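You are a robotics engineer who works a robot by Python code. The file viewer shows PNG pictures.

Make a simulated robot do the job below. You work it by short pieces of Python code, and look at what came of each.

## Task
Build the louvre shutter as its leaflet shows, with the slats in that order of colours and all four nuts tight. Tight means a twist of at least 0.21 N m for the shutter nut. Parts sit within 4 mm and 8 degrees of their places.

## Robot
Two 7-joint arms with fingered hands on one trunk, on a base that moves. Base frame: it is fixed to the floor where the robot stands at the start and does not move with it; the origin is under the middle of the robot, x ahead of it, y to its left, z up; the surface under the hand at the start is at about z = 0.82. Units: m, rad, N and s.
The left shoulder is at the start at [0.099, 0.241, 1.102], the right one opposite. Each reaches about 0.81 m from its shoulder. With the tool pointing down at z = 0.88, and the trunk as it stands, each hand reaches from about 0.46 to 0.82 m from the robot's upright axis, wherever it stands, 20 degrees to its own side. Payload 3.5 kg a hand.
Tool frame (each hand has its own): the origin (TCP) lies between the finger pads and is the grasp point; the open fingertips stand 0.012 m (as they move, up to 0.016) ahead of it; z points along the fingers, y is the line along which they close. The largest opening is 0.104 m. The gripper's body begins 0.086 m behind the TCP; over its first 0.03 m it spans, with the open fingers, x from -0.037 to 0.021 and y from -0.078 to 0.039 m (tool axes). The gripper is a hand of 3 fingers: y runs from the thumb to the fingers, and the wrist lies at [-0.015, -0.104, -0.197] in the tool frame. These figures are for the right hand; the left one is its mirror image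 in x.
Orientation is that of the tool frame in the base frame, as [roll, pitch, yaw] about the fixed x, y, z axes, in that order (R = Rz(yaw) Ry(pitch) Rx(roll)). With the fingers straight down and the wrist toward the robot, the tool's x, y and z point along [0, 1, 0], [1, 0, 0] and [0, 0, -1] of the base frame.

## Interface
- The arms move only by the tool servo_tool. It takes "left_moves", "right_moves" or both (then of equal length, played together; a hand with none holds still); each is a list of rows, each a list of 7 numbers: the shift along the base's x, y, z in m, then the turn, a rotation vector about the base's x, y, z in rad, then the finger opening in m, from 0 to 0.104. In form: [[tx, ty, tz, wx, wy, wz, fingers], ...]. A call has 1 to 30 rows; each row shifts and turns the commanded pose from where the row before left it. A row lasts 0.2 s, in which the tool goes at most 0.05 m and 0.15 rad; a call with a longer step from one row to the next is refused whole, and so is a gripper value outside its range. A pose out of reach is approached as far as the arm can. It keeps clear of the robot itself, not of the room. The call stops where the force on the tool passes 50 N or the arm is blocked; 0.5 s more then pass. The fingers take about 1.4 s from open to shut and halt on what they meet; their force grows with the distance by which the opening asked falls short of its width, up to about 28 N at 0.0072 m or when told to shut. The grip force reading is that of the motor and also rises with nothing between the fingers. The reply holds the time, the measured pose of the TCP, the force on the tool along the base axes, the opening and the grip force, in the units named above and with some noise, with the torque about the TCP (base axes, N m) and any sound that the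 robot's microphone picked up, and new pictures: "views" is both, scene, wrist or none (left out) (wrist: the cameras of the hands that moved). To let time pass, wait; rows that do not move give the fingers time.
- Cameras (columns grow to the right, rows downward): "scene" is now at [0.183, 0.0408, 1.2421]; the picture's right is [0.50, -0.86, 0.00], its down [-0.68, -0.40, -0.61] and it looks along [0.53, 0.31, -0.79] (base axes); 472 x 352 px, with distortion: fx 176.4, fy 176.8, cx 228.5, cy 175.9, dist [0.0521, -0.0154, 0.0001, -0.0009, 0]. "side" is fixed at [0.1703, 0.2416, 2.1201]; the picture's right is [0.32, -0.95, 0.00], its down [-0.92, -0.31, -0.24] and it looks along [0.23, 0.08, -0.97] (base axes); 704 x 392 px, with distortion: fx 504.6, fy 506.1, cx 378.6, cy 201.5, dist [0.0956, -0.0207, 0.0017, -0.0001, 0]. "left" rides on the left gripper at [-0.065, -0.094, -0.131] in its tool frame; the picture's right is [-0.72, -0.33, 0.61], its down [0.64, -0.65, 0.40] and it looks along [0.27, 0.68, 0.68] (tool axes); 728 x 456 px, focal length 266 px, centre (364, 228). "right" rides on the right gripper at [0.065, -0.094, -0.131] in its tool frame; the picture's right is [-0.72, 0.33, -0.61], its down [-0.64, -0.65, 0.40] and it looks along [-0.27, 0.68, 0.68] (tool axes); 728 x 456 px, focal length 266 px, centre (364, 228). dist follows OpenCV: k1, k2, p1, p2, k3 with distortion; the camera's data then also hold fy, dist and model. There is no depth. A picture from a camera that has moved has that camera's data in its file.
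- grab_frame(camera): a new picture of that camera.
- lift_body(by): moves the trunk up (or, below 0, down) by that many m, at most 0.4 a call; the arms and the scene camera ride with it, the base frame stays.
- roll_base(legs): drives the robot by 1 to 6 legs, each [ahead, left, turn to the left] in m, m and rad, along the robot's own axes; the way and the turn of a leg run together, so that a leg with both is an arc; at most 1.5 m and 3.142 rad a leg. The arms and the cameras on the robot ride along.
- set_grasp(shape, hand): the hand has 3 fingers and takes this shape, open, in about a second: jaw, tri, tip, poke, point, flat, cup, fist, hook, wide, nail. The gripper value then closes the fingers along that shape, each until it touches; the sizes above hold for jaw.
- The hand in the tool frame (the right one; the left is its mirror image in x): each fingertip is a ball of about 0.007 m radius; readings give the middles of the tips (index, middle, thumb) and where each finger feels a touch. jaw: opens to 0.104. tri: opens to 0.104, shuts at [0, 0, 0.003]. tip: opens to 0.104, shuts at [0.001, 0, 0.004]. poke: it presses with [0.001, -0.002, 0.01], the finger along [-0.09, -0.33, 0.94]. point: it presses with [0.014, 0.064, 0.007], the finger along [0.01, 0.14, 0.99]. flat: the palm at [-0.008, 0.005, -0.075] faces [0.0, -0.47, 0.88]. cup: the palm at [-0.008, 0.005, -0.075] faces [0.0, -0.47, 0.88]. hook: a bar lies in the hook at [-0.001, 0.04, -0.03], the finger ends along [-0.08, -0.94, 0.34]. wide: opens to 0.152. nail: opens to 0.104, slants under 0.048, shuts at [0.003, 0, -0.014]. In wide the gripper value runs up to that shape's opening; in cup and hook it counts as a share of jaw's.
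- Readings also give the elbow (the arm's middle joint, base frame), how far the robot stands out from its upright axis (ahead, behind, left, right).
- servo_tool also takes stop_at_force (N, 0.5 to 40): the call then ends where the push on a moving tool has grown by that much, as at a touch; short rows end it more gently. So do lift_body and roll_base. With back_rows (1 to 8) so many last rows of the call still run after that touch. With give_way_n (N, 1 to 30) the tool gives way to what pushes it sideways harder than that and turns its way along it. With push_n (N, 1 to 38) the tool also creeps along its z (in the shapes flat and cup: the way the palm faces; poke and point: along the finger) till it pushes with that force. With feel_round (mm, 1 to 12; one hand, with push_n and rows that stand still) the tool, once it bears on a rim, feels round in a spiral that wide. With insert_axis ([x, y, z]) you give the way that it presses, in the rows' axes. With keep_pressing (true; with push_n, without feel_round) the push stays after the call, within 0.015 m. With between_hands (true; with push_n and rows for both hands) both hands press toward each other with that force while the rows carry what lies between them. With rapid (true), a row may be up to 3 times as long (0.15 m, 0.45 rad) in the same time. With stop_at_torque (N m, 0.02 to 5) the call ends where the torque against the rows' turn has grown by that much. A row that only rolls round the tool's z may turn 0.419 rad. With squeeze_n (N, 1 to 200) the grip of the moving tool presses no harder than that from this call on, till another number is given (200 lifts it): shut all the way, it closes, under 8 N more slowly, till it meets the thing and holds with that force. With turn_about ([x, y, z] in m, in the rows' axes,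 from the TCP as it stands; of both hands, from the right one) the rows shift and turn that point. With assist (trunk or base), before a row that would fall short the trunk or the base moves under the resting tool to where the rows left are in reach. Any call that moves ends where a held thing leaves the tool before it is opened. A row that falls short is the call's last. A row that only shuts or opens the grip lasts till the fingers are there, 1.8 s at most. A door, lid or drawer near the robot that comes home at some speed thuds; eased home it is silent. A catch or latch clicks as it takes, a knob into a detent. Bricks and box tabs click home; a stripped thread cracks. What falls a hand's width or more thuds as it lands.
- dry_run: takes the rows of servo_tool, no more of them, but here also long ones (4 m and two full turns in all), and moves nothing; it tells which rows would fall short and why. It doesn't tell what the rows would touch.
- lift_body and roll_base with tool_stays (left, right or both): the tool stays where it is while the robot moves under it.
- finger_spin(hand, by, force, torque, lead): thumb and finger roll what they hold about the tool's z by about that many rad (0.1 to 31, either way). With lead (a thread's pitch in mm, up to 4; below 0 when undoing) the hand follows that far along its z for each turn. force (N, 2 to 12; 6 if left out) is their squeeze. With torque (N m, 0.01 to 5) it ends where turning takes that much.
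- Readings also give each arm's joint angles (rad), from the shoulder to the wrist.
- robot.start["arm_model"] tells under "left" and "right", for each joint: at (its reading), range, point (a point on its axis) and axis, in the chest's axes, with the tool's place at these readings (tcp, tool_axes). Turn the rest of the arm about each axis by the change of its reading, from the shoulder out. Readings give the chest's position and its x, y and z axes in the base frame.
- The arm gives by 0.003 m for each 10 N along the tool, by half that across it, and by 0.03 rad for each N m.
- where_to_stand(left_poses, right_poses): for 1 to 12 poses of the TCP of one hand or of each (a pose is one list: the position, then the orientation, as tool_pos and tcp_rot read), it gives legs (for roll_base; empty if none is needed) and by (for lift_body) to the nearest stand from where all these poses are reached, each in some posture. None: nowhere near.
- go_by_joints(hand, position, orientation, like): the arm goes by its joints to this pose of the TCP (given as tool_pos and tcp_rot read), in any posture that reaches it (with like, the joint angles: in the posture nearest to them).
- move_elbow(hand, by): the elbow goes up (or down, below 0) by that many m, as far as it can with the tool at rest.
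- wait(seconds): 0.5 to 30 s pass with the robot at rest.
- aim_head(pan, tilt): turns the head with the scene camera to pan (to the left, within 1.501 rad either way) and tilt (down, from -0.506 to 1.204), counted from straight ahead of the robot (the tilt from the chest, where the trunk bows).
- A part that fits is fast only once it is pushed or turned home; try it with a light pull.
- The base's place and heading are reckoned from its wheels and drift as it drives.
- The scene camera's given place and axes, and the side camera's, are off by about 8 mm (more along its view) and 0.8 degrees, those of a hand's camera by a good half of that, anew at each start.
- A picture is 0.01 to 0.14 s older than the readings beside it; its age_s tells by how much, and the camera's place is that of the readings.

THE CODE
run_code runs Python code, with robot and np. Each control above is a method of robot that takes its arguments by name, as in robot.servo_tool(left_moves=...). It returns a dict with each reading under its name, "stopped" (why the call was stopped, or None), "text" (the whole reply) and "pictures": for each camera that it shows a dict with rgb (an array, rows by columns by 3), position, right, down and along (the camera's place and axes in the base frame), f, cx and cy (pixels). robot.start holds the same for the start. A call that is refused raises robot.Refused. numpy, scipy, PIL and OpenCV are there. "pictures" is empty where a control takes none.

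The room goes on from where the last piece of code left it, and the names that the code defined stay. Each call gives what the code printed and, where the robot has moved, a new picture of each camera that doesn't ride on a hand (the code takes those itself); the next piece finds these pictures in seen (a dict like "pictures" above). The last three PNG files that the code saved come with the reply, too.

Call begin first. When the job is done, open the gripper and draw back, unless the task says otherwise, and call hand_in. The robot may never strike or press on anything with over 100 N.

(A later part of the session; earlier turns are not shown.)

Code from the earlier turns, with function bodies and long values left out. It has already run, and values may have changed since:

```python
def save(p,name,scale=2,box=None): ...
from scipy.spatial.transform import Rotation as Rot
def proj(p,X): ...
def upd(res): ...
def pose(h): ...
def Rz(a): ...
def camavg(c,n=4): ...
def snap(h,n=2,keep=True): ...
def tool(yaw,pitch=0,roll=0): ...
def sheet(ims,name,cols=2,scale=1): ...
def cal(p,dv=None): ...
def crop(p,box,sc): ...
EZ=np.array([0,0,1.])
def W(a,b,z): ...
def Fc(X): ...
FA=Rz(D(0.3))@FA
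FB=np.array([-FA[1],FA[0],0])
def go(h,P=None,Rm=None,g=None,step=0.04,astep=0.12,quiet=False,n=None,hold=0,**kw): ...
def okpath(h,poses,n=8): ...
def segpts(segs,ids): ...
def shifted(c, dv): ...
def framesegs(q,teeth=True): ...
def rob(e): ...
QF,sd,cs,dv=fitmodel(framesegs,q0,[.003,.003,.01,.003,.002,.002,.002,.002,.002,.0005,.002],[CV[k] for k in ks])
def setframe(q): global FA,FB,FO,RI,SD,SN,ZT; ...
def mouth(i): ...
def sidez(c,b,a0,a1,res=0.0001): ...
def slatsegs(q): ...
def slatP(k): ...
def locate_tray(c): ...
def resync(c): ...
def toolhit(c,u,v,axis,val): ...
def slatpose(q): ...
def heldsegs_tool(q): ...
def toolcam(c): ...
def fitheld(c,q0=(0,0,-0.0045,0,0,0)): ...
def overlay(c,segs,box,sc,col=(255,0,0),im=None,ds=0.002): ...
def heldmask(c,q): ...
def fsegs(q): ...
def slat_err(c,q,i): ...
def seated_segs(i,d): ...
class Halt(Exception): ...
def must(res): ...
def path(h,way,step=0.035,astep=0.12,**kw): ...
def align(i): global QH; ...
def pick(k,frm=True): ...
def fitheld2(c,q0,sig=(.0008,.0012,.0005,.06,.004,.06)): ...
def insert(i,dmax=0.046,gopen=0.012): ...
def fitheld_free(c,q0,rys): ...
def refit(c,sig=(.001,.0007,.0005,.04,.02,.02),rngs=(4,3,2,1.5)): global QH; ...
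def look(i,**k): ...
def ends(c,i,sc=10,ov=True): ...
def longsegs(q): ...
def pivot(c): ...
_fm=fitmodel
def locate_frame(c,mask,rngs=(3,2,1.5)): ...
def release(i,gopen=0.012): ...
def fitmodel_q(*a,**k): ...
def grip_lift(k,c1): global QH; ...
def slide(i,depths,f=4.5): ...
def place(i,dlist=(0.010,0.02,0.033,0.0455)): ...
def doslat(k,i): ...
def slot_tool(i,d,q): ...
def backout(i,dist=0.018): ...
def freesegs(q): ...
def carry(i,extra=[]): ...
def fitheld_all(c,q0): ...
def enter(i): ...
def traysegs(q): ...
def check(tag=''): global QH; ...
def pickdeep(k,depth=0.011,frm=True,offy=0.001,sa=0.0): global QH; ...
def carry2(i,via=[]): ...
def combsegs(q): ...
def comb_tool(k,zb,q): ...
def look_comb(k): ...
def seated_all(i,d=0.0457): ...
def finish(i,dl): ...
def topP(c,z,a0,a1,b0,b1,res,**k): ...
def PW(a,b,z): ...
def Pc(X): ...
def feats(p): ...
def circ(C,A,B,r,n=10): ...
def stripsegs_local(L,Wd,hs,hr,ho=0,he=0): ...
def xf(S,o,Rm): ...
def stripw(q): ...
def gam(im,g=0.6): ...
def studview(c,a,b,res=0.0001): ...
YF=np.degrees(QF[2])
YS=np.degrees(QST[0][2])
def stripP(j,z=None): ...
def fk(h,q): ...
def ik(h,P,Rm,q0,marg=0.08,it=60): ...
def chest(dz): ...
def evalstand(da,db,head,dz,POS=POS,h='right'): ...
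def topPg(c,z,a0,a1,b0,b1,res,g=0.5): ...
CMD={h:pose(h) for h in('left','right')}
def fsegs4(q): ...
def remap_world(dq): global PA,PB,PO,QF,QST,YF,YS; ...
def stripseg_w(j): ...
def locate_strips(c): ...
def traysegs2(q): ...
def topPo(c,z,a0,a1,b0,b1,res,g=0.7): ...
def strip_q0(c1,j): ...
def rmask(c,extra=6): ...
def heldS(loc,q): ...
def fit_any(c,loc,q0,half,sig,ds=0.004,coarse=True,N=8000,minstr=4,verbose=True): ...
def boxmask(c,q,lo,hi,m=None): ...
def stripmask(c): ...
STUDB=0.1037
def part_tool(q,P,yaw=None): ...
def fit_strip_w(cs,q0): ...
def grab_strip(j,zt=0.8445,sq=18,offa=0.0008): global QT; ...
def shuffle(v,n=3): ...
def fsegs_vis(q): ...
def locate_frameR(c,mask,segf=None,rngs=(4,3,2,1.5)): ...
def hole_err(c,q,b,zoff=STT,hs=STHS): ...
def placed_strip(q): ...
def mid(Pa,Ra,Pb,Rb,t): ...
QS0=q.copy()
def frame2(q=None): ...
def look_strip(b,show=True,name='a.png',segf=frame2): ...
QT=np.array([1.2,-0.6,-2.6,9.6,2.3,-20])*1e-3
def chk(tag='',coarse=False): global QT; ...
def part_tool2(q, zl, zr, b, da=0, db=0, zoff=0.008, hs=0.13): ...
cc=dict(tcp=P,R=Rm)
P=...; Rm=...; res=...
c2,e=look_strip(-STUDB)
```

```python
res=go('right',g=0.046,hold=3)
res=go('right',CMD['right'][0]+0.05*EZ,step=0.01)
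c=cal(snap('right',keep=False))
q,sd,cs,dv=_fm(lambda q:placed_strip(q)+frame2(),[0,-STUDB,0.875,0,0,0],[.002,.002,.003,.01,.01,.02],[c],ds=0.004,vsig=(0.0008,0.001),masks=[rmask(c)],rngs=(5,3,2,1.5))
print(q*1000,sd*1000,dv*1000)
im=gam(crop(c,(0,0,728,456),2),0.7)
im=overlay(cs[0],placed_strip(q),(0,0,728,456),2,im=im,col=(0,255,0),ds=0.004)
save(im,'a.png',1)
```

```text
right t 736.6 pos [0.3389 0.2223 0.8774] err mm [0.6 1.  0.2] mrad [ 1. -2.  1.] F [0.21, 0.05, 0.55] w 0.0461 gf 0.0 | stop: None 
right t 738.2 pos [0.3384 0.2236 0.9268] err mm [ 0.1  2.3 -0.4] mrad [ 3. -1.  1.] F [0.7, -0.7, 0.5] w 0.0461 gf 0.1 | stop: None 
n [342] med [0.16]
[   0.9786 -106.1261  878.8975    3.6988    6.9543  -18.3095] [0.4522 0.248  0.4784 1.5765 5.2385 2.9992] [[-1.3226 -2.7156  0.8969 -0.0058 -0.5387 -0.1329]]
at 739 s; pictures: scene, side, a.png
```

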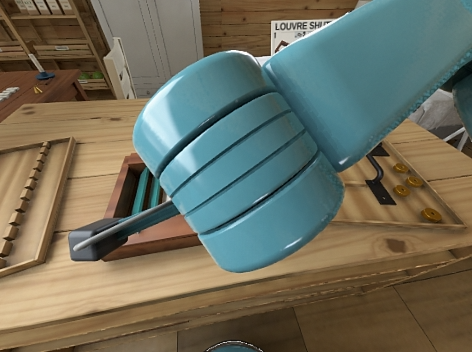

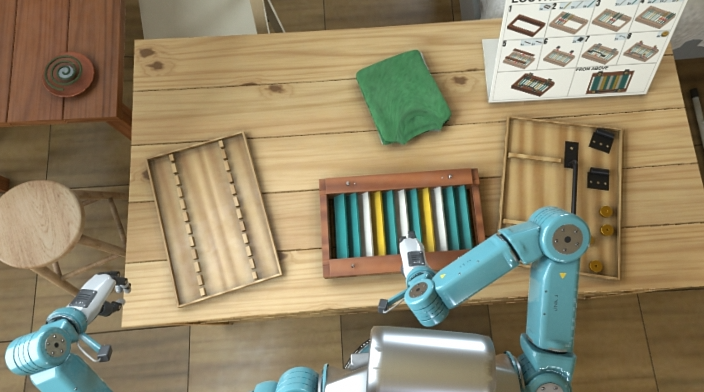

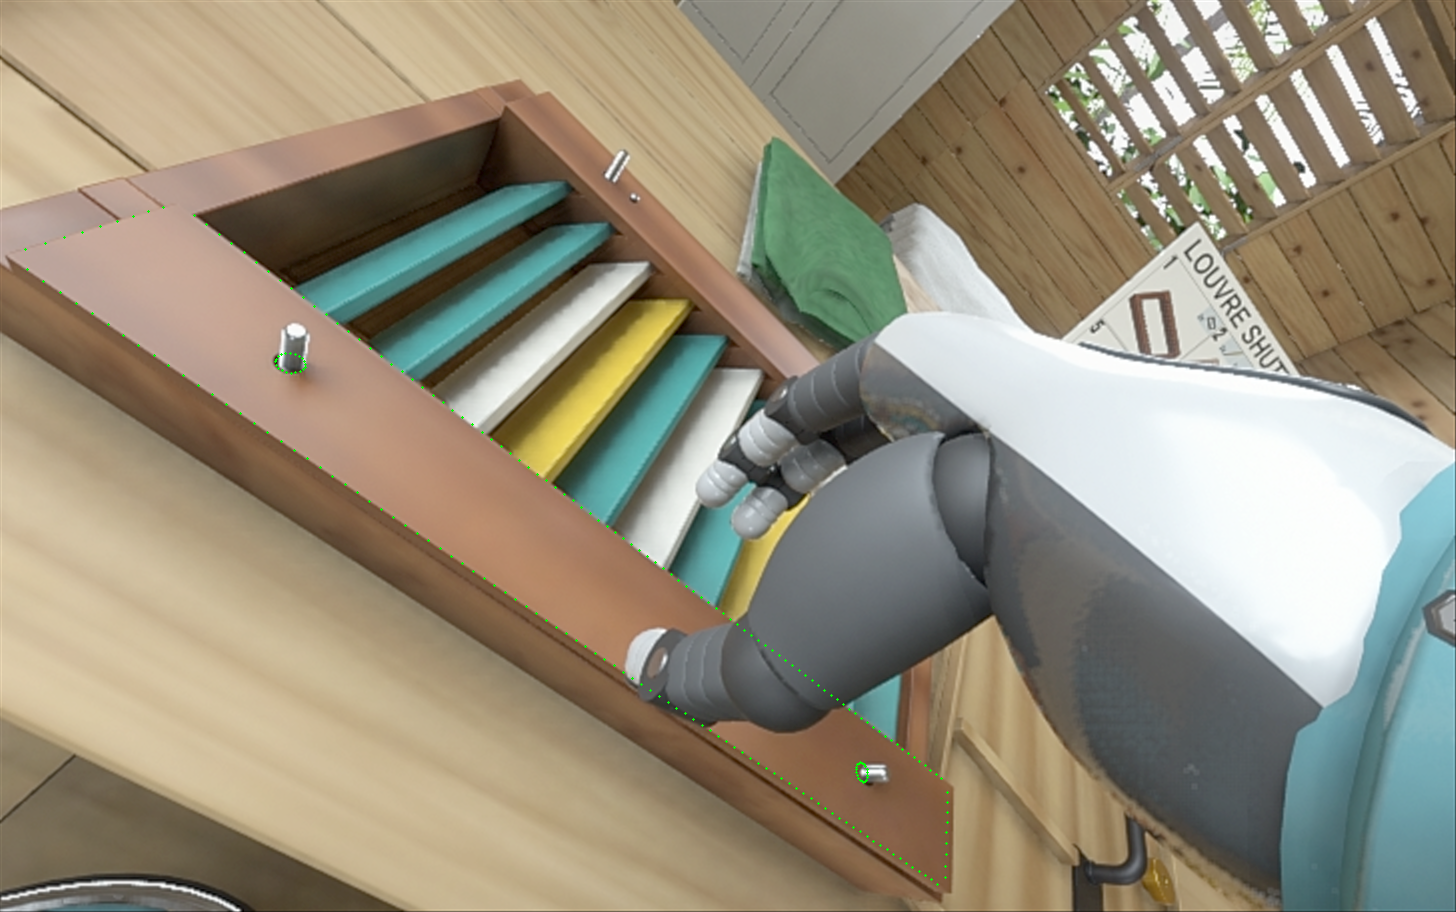

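```python
c=cal(snap('right',n=4,keep=False))
im1=gam(crop(c2,(470,360,550,456),9),0.6); im2=gam(crop(c,(410,360,490,456),9),0.6)
sheet([im1,im2],'a.png')
# look from nearer the right stud
way=[(W(0.13+0.10,-STUDB+0.0,0.935),tool(YF+20))]
print(okpath('right',way))
```

```text
right hand would fall short: row 3, 4, 5, 6, 7, 8 (row 3: joint 4 at its end (1 is at the shoulder); short by 0.014 m and 0.017 rad; the last pose is in reach with the trunk moved by -0.1 m; with assist the robot looks for a place from which the rows are in reach)
False
at 739 s; pictures: scene, side, a.png
```

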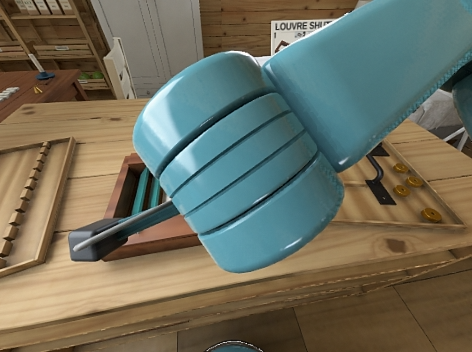

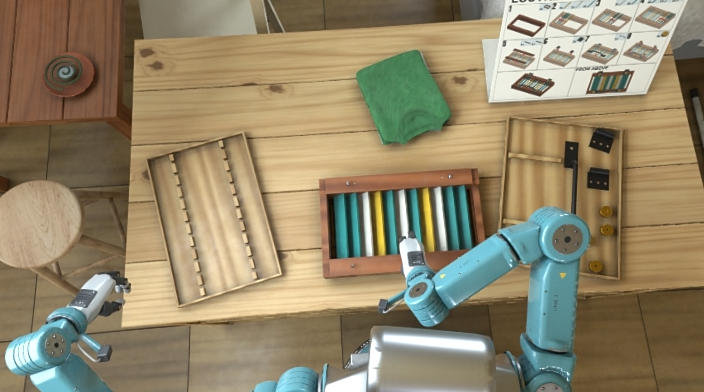

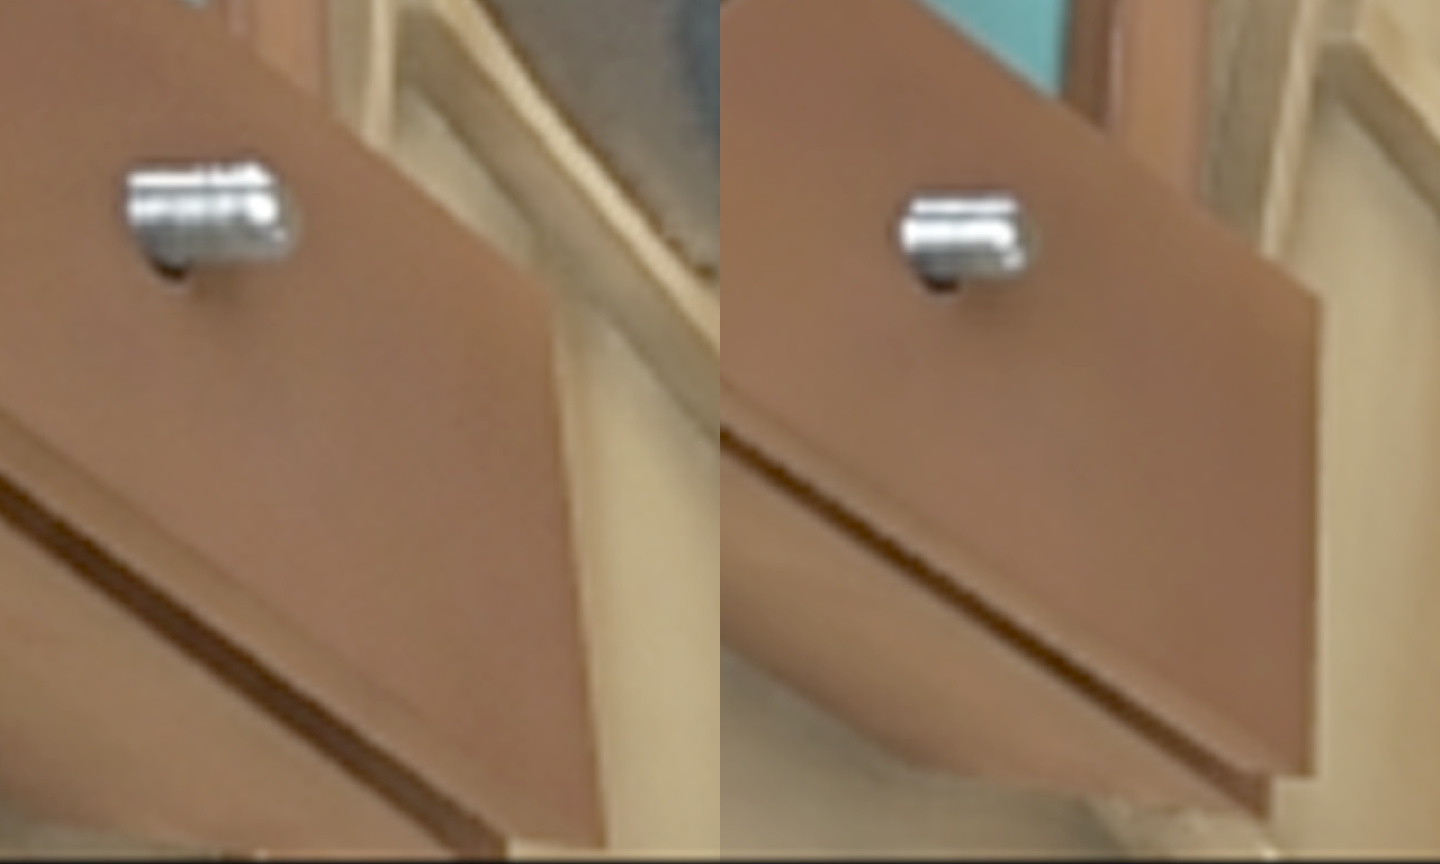

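```python
way=[(W(0.0,-0.08,0.935),tool(YF+30)),(W(0.05,-0.05,0.935),tool(YF+90))]
print(okpath('right',way))
path('right',way,step=0.03,astep=0.12)
c=cal(snap('right',n=3,keep=False)); 
im=gam(crop(c,(0,0,728,456),2),0.7); save(im,'a.png',1)
uv=proj(c,np.array([W(0.13,-STUDB,0.88)]))[0]; print(uv)
save(gam(crop(c,(uv[0]-50,uv[1]-50,uv[0]+50,uv[1]+50),8),0.7),'b.png',1)
```

```text
True
[147.3429 378.1617]
at 743 s; pictures: scene, side, a.png, b.png
```

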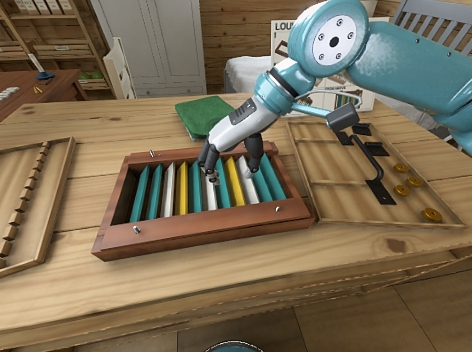

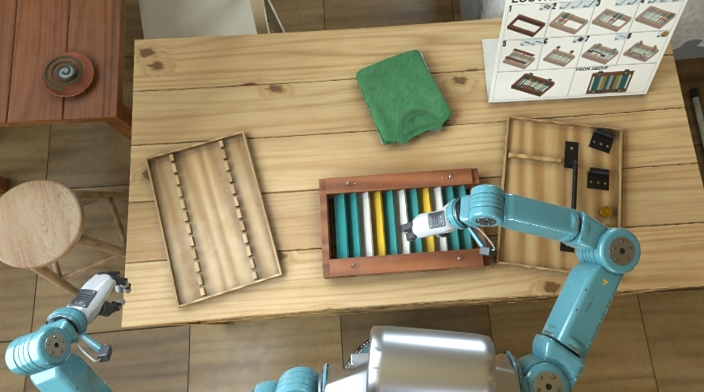

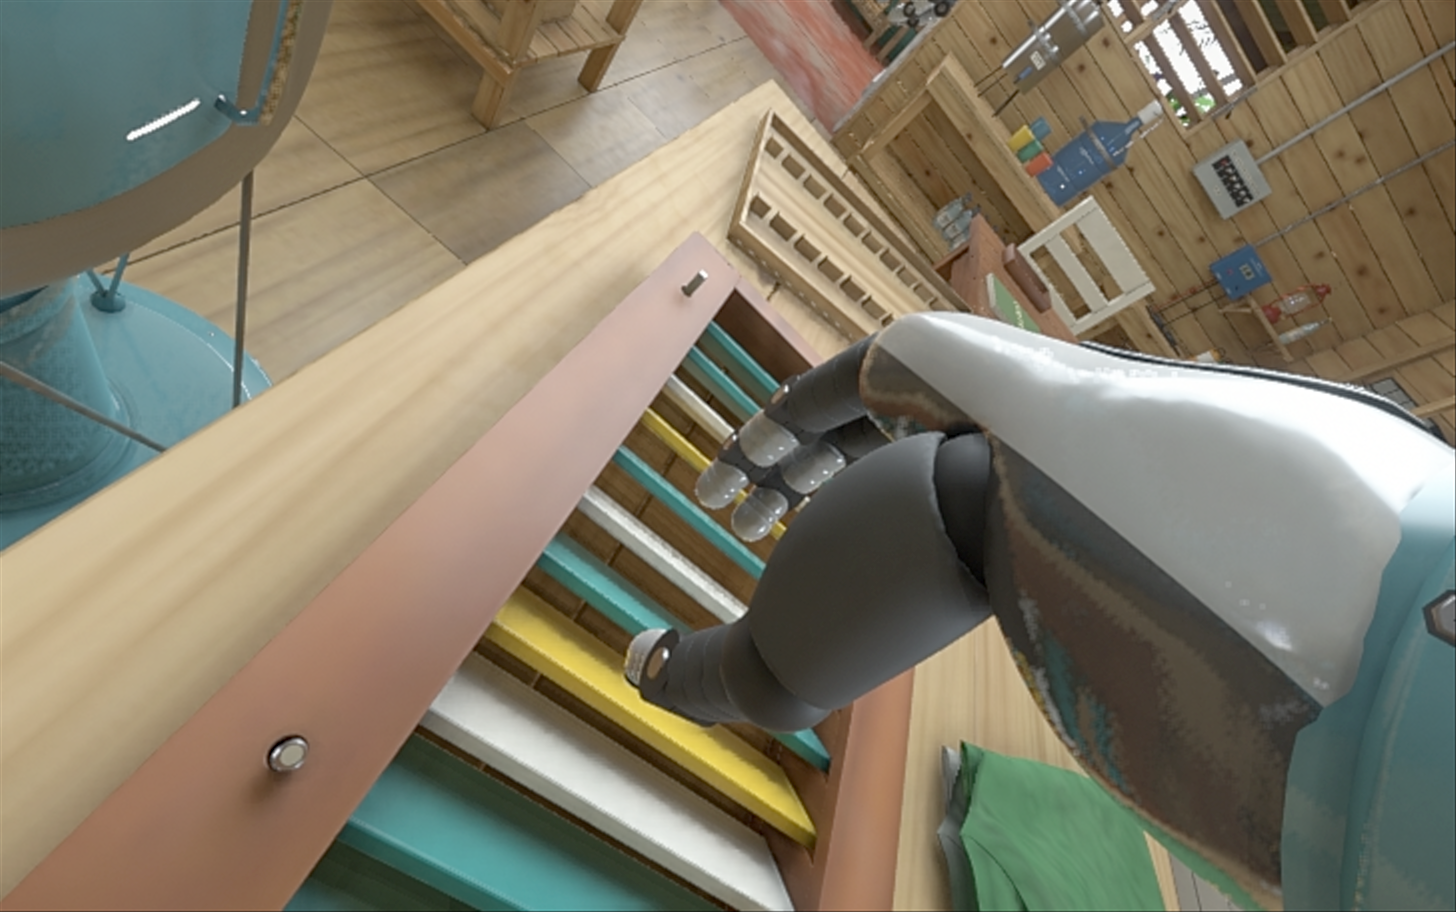

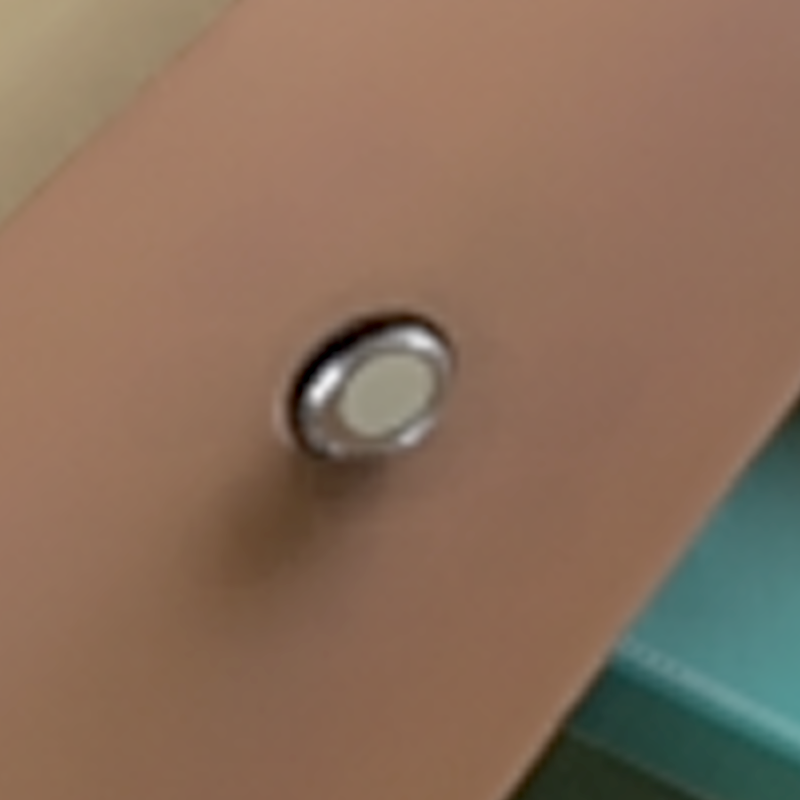

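```python
cB=c
cA=cs[0]
def world2(q):
    # q: frame da,db,dyaw ; strip a,b,z,yaw,roll,pitch
    La,Lb,bi=QF[4],QF[5],QF[6]; z=QF[3]
    S=[]
    for e in(-1,1):
        S.append((W(e*La,-Lb+.003,z),W(e*La,Lb-.003,z)))
    S+=placed_strip(QS0)[:3]+[(W(-.18,0.1035+.021,.875),W(.18,0.1035+.021,.875))]
    for a in(-.13,.13):
        for b in(-STUDB,STUDB): S+=circ(W(a,b,0.893),FA,FB,0.00215,8) if (a>0 and b<0) else []
    S+=placed_strip(q[3:])
    O=W(0,0,0); Rm=Rz(q[2])
    return [(O+Rm@(a-O)+q[0]*FA+q[1]*FB,O+Rm@(b-O)+q[0]*FA+q[1]*FB) for a,b in S]
q,sd,cs2,dv=_fm(world2,[0,0,0,0,-STUDB,0.878,0,0,-0.02],[.003,.003,.02,.001,.001,.003,.005,.01,.02],[cA,cB],ds=0.003,vsig=(0.0008,0.001),masks=[rmask(cA),rmask(cB)],rngs=(5,3,2,1.5))
print(q*1000,sd*1000,dv*1000)
for k,nm in enumerate('ab'):
    im=gam(crop(cs2[k],(0,0,728,456),2),0.7)
    save(overlay(cs2[k],world2(q),(0,0,728,456),2,im=im,col=(0,255,0),ds=0.004),nm+'.png',1)
s=camavg('scene',3)
save(gam(crop(s,(80,130,330,270),5.5),0.7),'c.png',1)
```

```text
n [550, 381] med [0.1, 0.17]
[   0.8645   -2.1448    0.7282   -0.0408 -104.1574  879.0973   -1.2588   -5.0553  -23.3541] [0.5721 0.5784 1.043  0.175  0.1567 0.1667 0.8323 3.9487 1.0887] [[ 0.5293  0.892  -1.6975  0.0819  0.7243 -0.5846]
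 [-0.413  -0.7757  0.2907  0.1227  0.3174  0.6905]]
at 743 s; pictures: a.png, b.png, c.png
```

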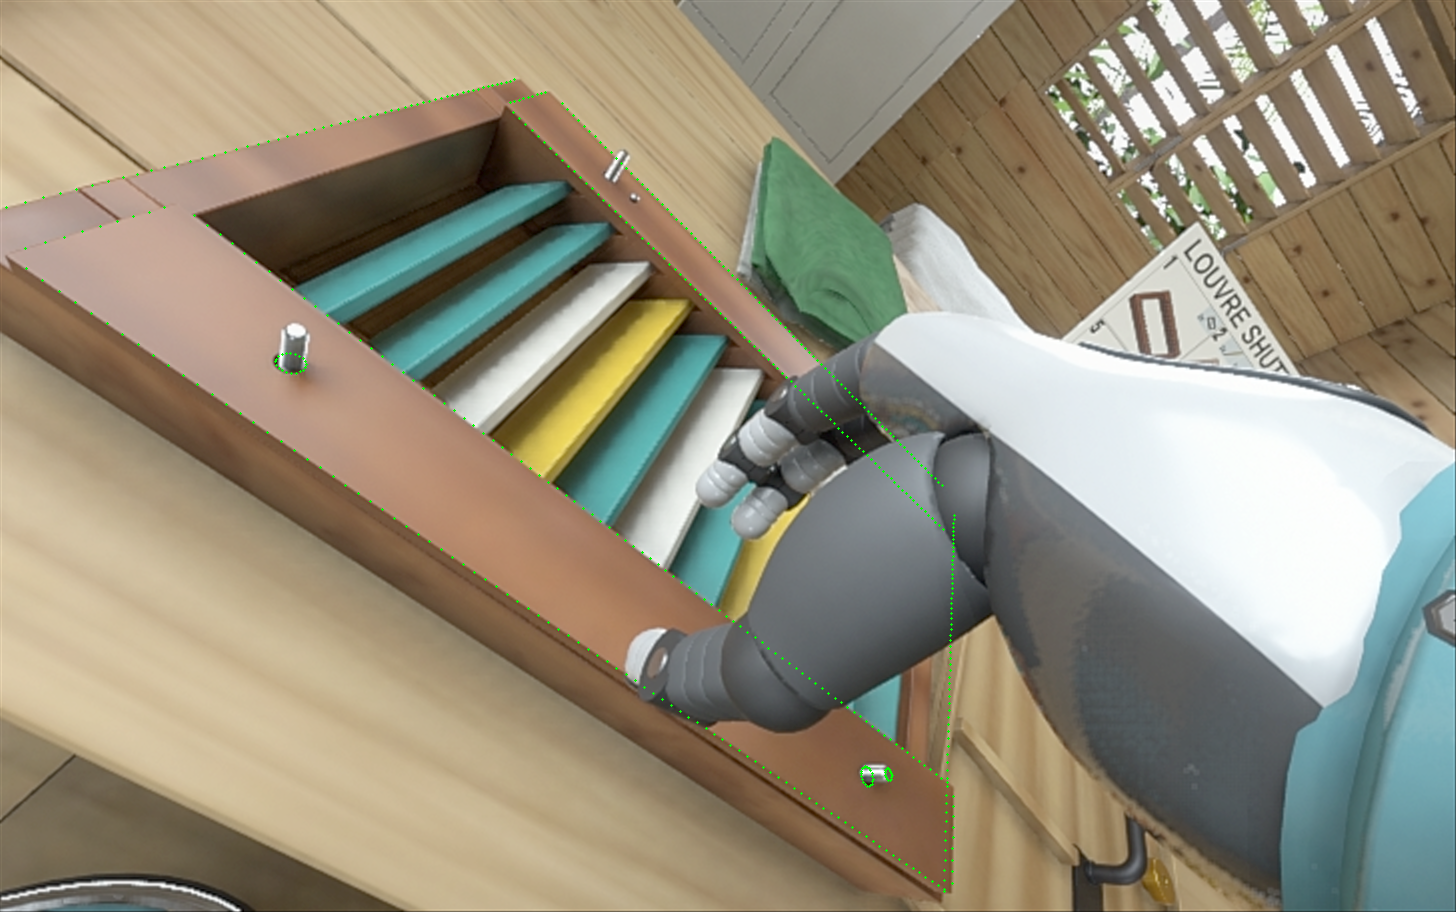

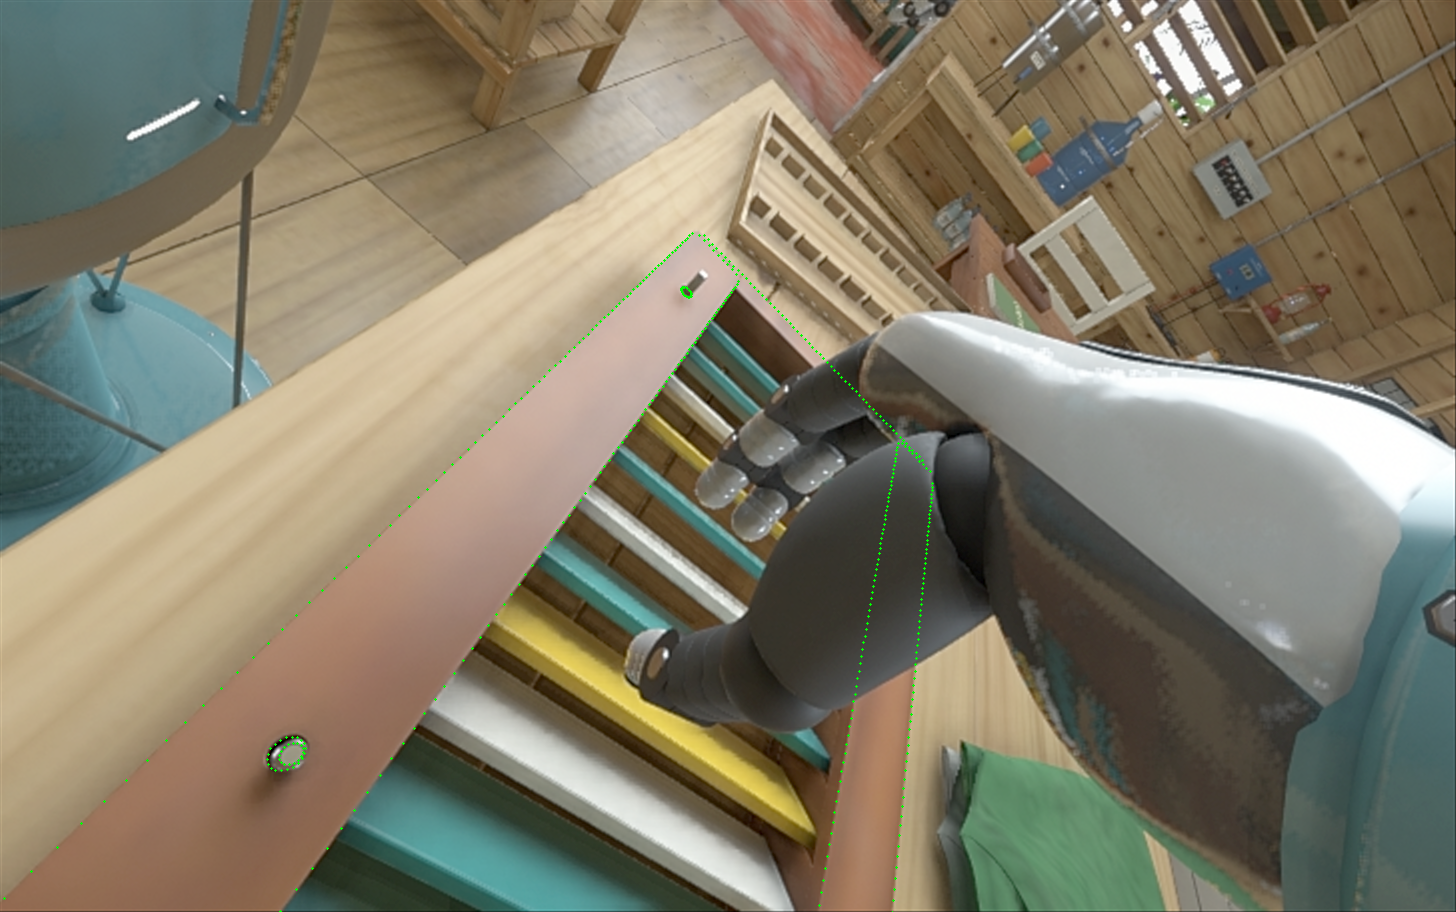

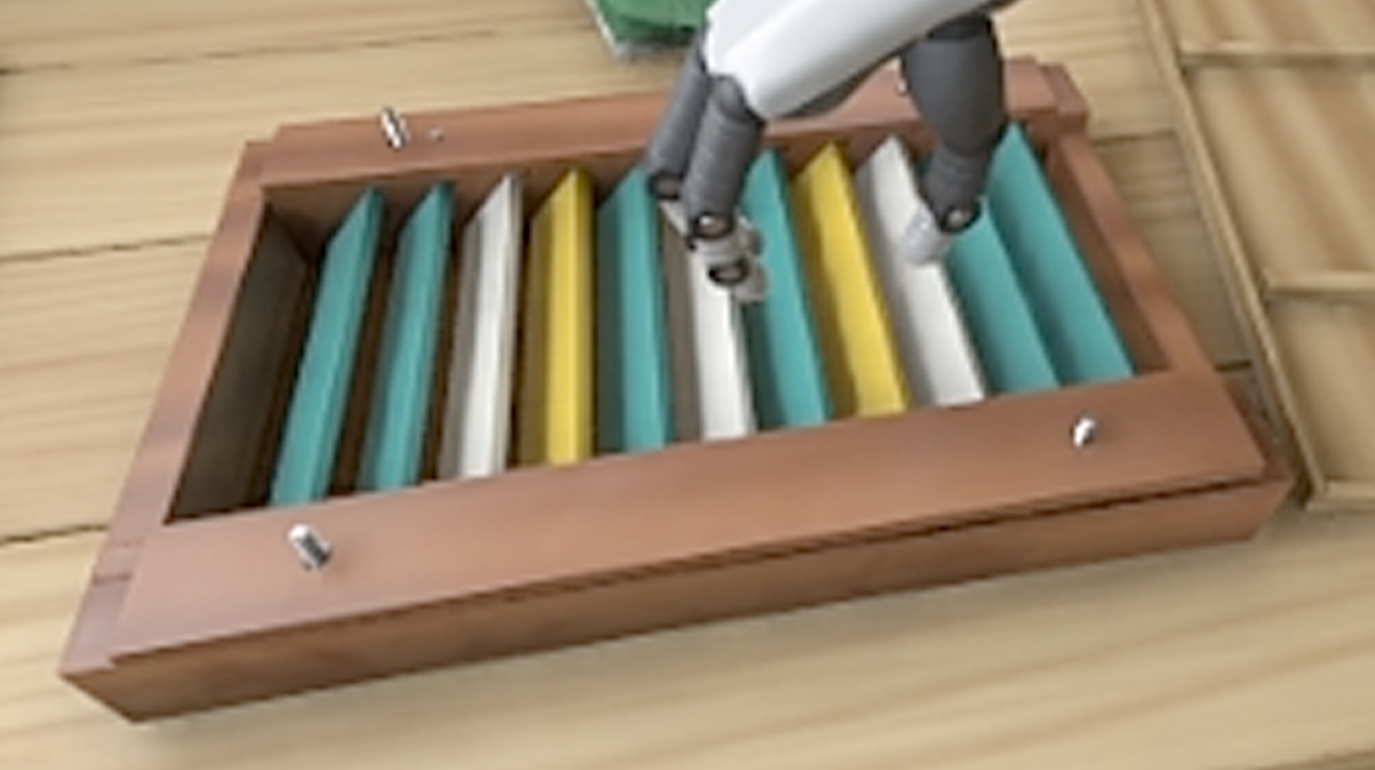

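```python
Rp=tool(YF+90)
way=[(W(0.088,-STUDB-0.002,0.915),Rp),(W(0.088,-STUDB-0.002,0.884),Rp)]
print(okpath('right',way))
res=must(go('right',way[0][0],Rp,g=0.002,step=0.01,hold=4))
res=go('right',W(0.088,-STUDB-0.002,0.897),Rp,step=0.004,stop_at_force=2)
res=go('right',W(0.088,-STUDB-0.002,0.8865),Rp,step=0.001,stop_at_force=3)
r=upd(robot.wait(seconds=0.5)); print(r['right_mean force'],Fc(pose('right')[0]),r.get('right_touch'))
s=camavg('scene',3)
save(gam(crop(s,(80,130,330,270),5.5),0.7),'c.png',1)
```

```text
True
right t 746.0 pos [0.3714 0.1452 0.9135] err mm [ 0.4  2.8 -1.5] mrad [ 1. -1. -1.] F [0.16, -0.06, -0.07] w 0.0 gf 28.5 | stop: None 
right t 747.4 pos [0.3709 0.1454 0.8972] err mm [-0.1  3.   0.2] mrad [3. 0. 1.] F [-0.6, -0.5, 1.1] w 0.0 gf 28.4 | stop: None 
right t 749.9 pos [0.3718 0.1434 0.8872] err mm [0.8 1.  0.7] mrad [ 1. -1.  1.] F [-0.4, 0.2, 1.4] w 0.0 gf 28.3 | stop: None 
[-0.04, -0.11, 1.84] [ 0.0874 -0.1046  0.8872] None
at 750 s; pictures: scene, side, c.png
```

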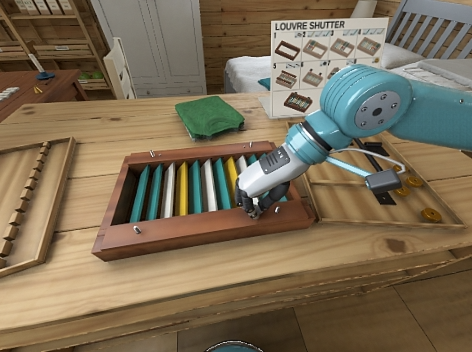

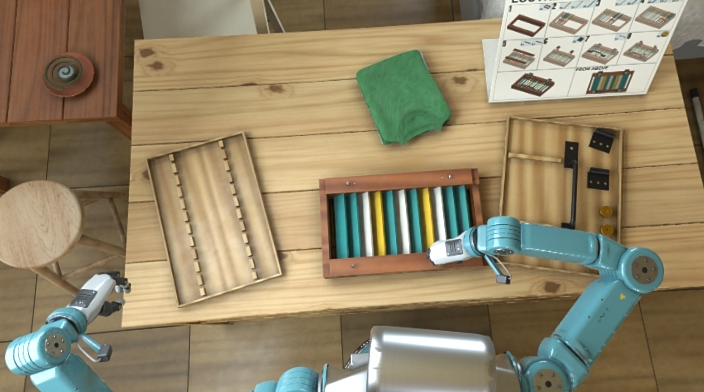

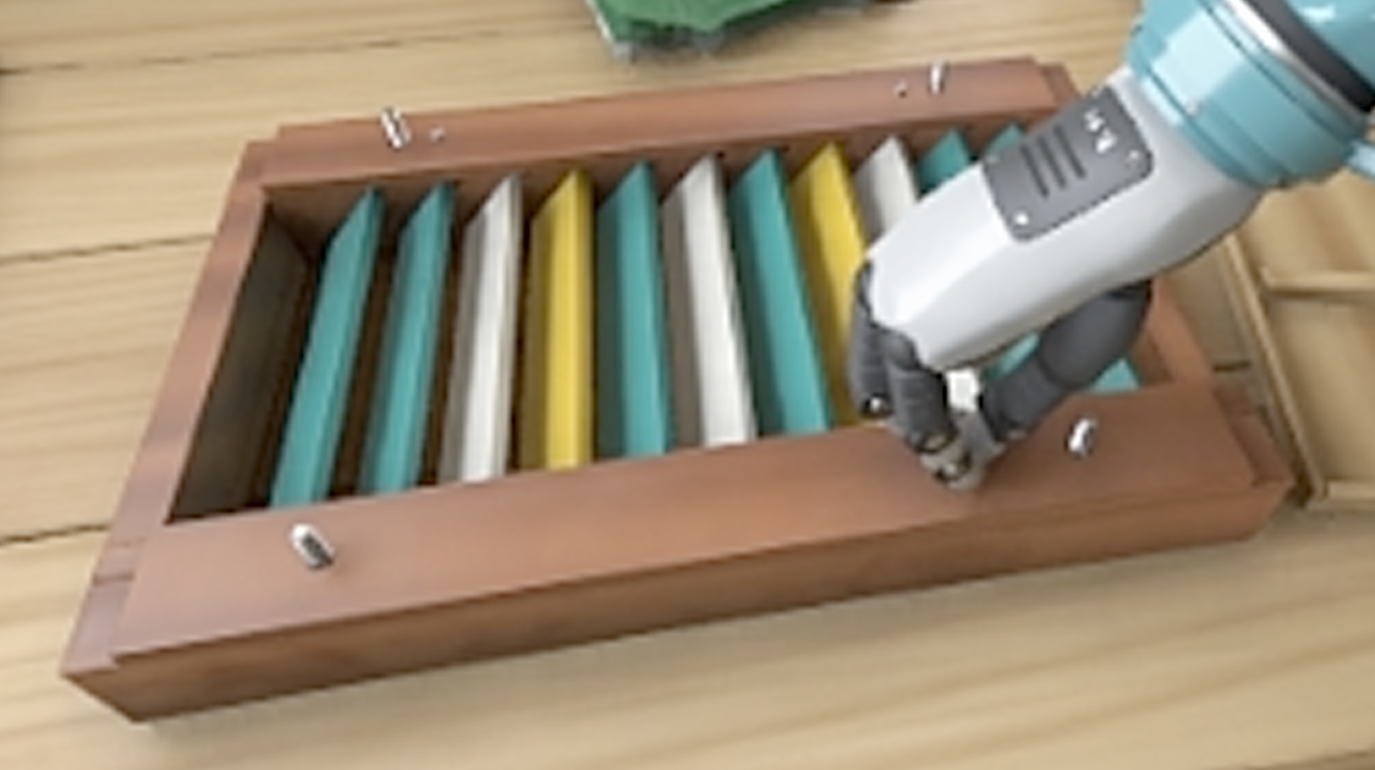

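```python
must(go('right',W(0.088,-STUDB-0.002,0.915),Rp,step=0.01))
must(go('right',W(0.05,-0.05,0.935),Rp,g=0.046,step=0.02,hold=2))
V=[cal(snap('right',n=2,keep=False))]
path('right',[(W(0.0,-0.08,0.935),tool(YF+30)),(W(-0.03,-0.09,0.935),tool(YF))],step=0.03)
V.append(cal(snap('right',n=2,keep=False)))
path('right',[(W(0.0,0.05,0.935),tool(YF))],step=0.03)
V.append(cal(snap('right',n=2,keep=False)))
path('right',[(W(0.10,0.09,0.935),tool(YF+45))],step=0.03)
V.append(cal(snap('right',n=2,keep=False)))
q,sd,cs2,dv=_fm(world2,[0.0008,-0.002,0,0,-STUDB,0.875,0,0,0],[.003,.003,.02,.001,.001,.003,.005,.01,.02],V,ds=0.003,vsig=(0.0008,0.001),masks=[rmask(c) for c in V],rngs=(5,3,2,1.5))
print(q*1000,sd*1000,dv*1000)
ims=[overlay(c,world2(q),(0,0,728,456),1,im=gam(crop(c,(0,0,728,456),1),0.7),col=(0,255,0),ds=0.006) for c in cs2]
sheet(ims,'a.png')
```

```text
right t 751.4 pos [0.3718 0.1438 0.9155] err mm [0.8 1.4 0.5] mrad [ 1. -1.  1.] F [0.8, 0.7, 0.8] w 0.0 gf 27.8 | stop: None 
right t 752.7 pos [0.4081 0.2019 0.9324] err mm [ 0.7  2.8 -2.6] mrad [ 1. -1.  1.] F [0.17, 0.28, 0.06] w 0.0466 gf 0.1 | stop: None 
n [381, 515, 224, 263] med [0.18, 0.12, 0.12, 0.09]
[  -0.19     -0.3437   -0.5854    0.4903 -104.2173  874.8719    1.4158  -13.1949    2.4098] [0.4143 0.408  0.6747 0.1517 0.152  0.1935 0.715  5.0476 1.2471] [[ 0.6341  0.3196  1.2626 -0.0628  0.353   0.1744]
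 [ 0.3442 -0.4276 -0.7577  0.7327 -0.3392 -0.5785]
 [-1.4982 -0.2352 -0.5394  0.5693  0.2368  0.0169]
 [ 0.4391  0.2323  0.1491 -0.0033 -0.4802  0.1601]]
at 762 s; pictures: scene, side, a.png
```

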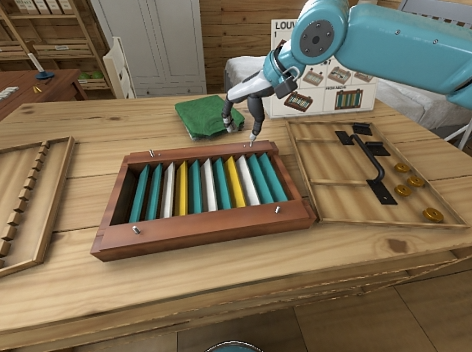

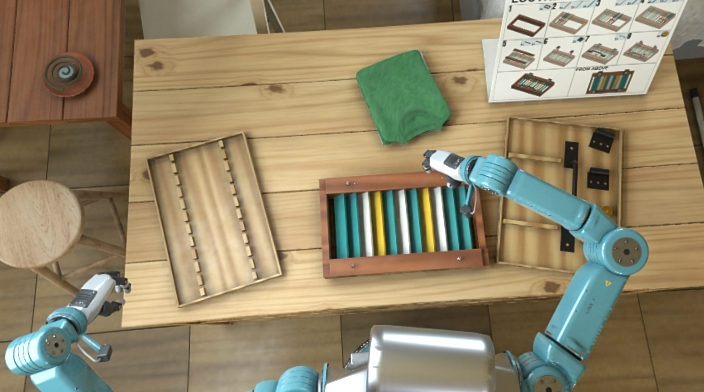

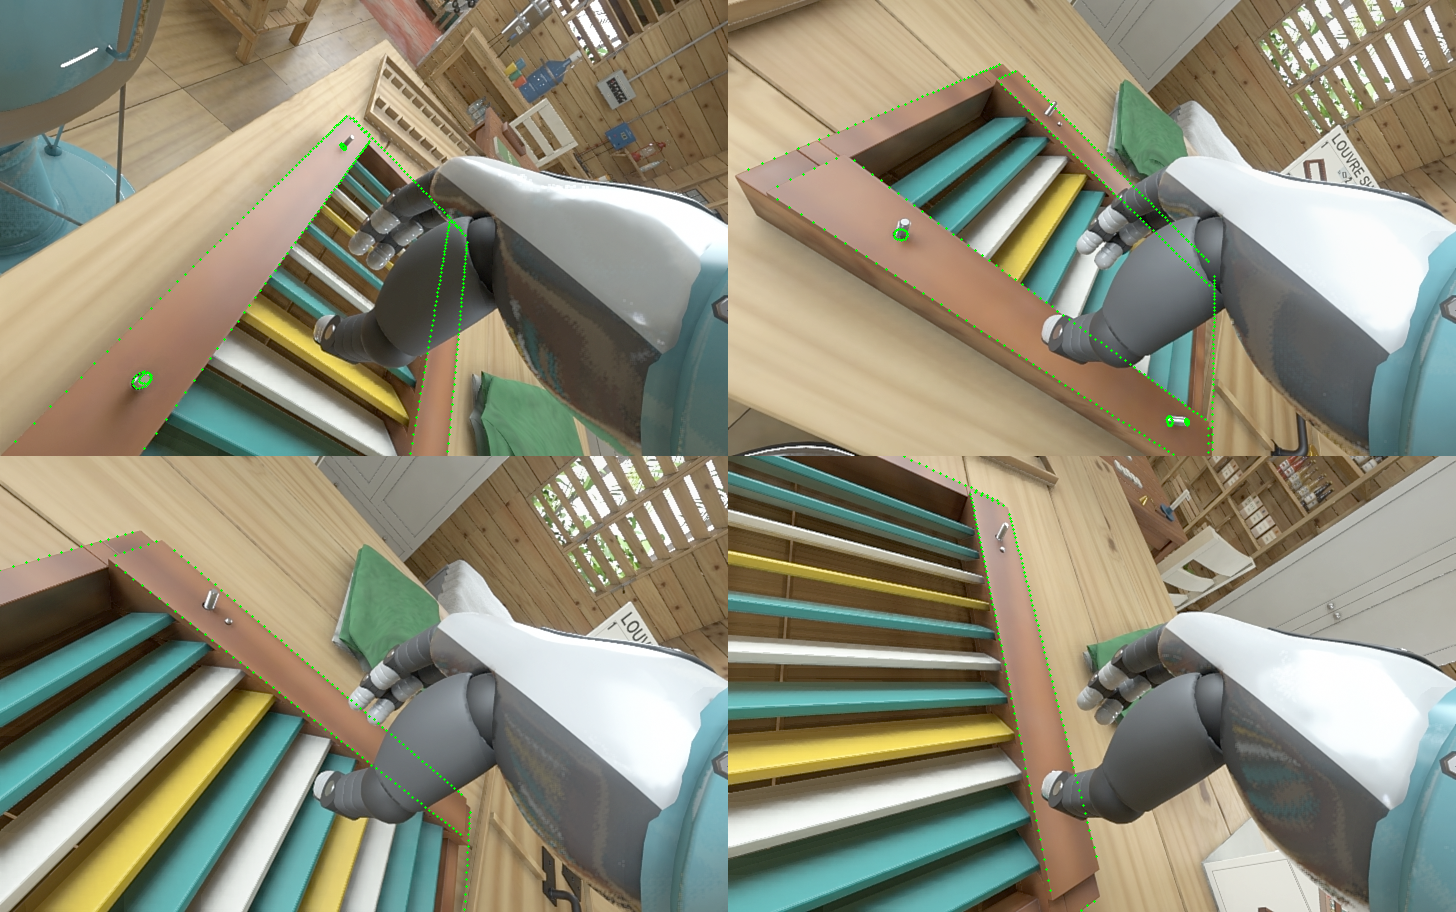

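```python
QS1=q[3:].copy(); QS1[4:]=0; QS1[2]=0.875
HV=[]
poses=[(PW(0.10,0.10,0.895),tool(YS+60)),(PW(0.16,0.075,0.885),tool(YS)),(PW(0.17,0.04,0.885),tool(YS-35)),(PW(0.165,0.165,0.885),tool(YS-10)),(PW(0.16,-0.03,0.885),tool(YS+20))]
for P,Rm in poses:
    print(okpath('right',[(P+0.02*EZ,Rm),(P,Rm)]))
path('right',[(PW(0.05,0.10,0.935),tool(YS+60))],step=0.03)
for P,Rm in poses:
    if okpath('right',[(P,Rm)]):
        must(go('right',P,Rm,step=0.025,quiet=True)); HV.append(cal(snap('right',n=3,keep=False)))
sheet([gam(c['rgb'],0.6) for c in HV],'a.png')
```

```text
True
True
True
True
True
at 775 s; pictures: scene, side, a.png
```

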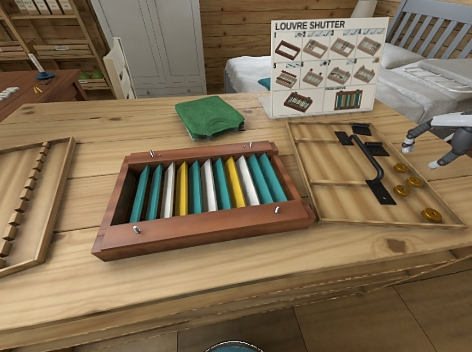

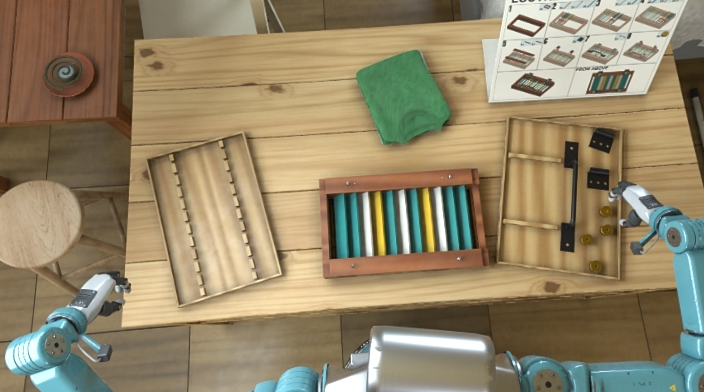

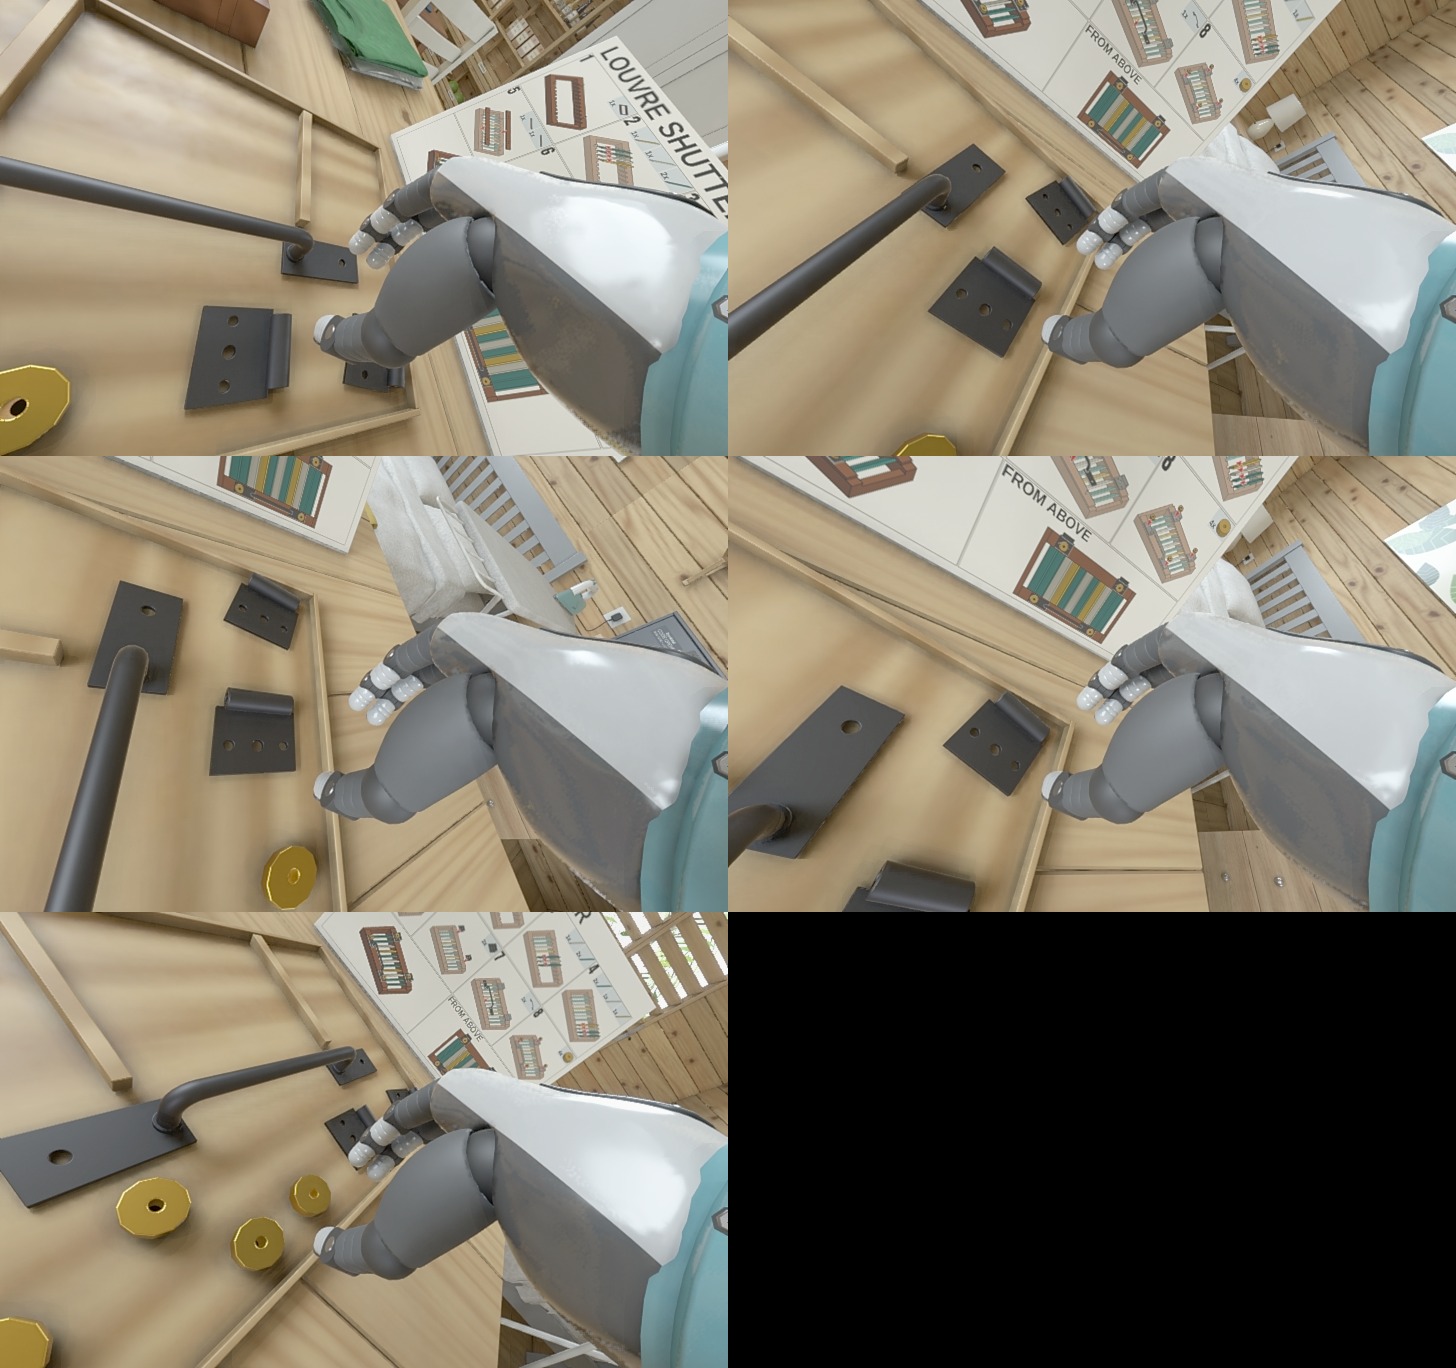

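```python
ims=[]
for k in (0,1,2):
    uv=proj(HV[k],np.array([PW(0.13,0.058,0.833)]))[0]
    ims.append(gam(crop(HV[k],(uv[0]-70,uv[1]-65,uv[0]+70,uv[1]+65),5),0.5))
uv=proj(HV[3],np.array([PW(0.135,0.165,0.833)]))[0]
ims.append(gam(crop(HV[3],(uv[0]-70,uv[1]-65,uv[0]+70,uv[1]+65),5),0.5))
sheet(ims,'a.png')
c=HV[3]; save(gam(crop(c,(270,20,520,200),5),0.8),'b.png',1)
```

```text
at 775 s; pictures: a.png, b.png
```

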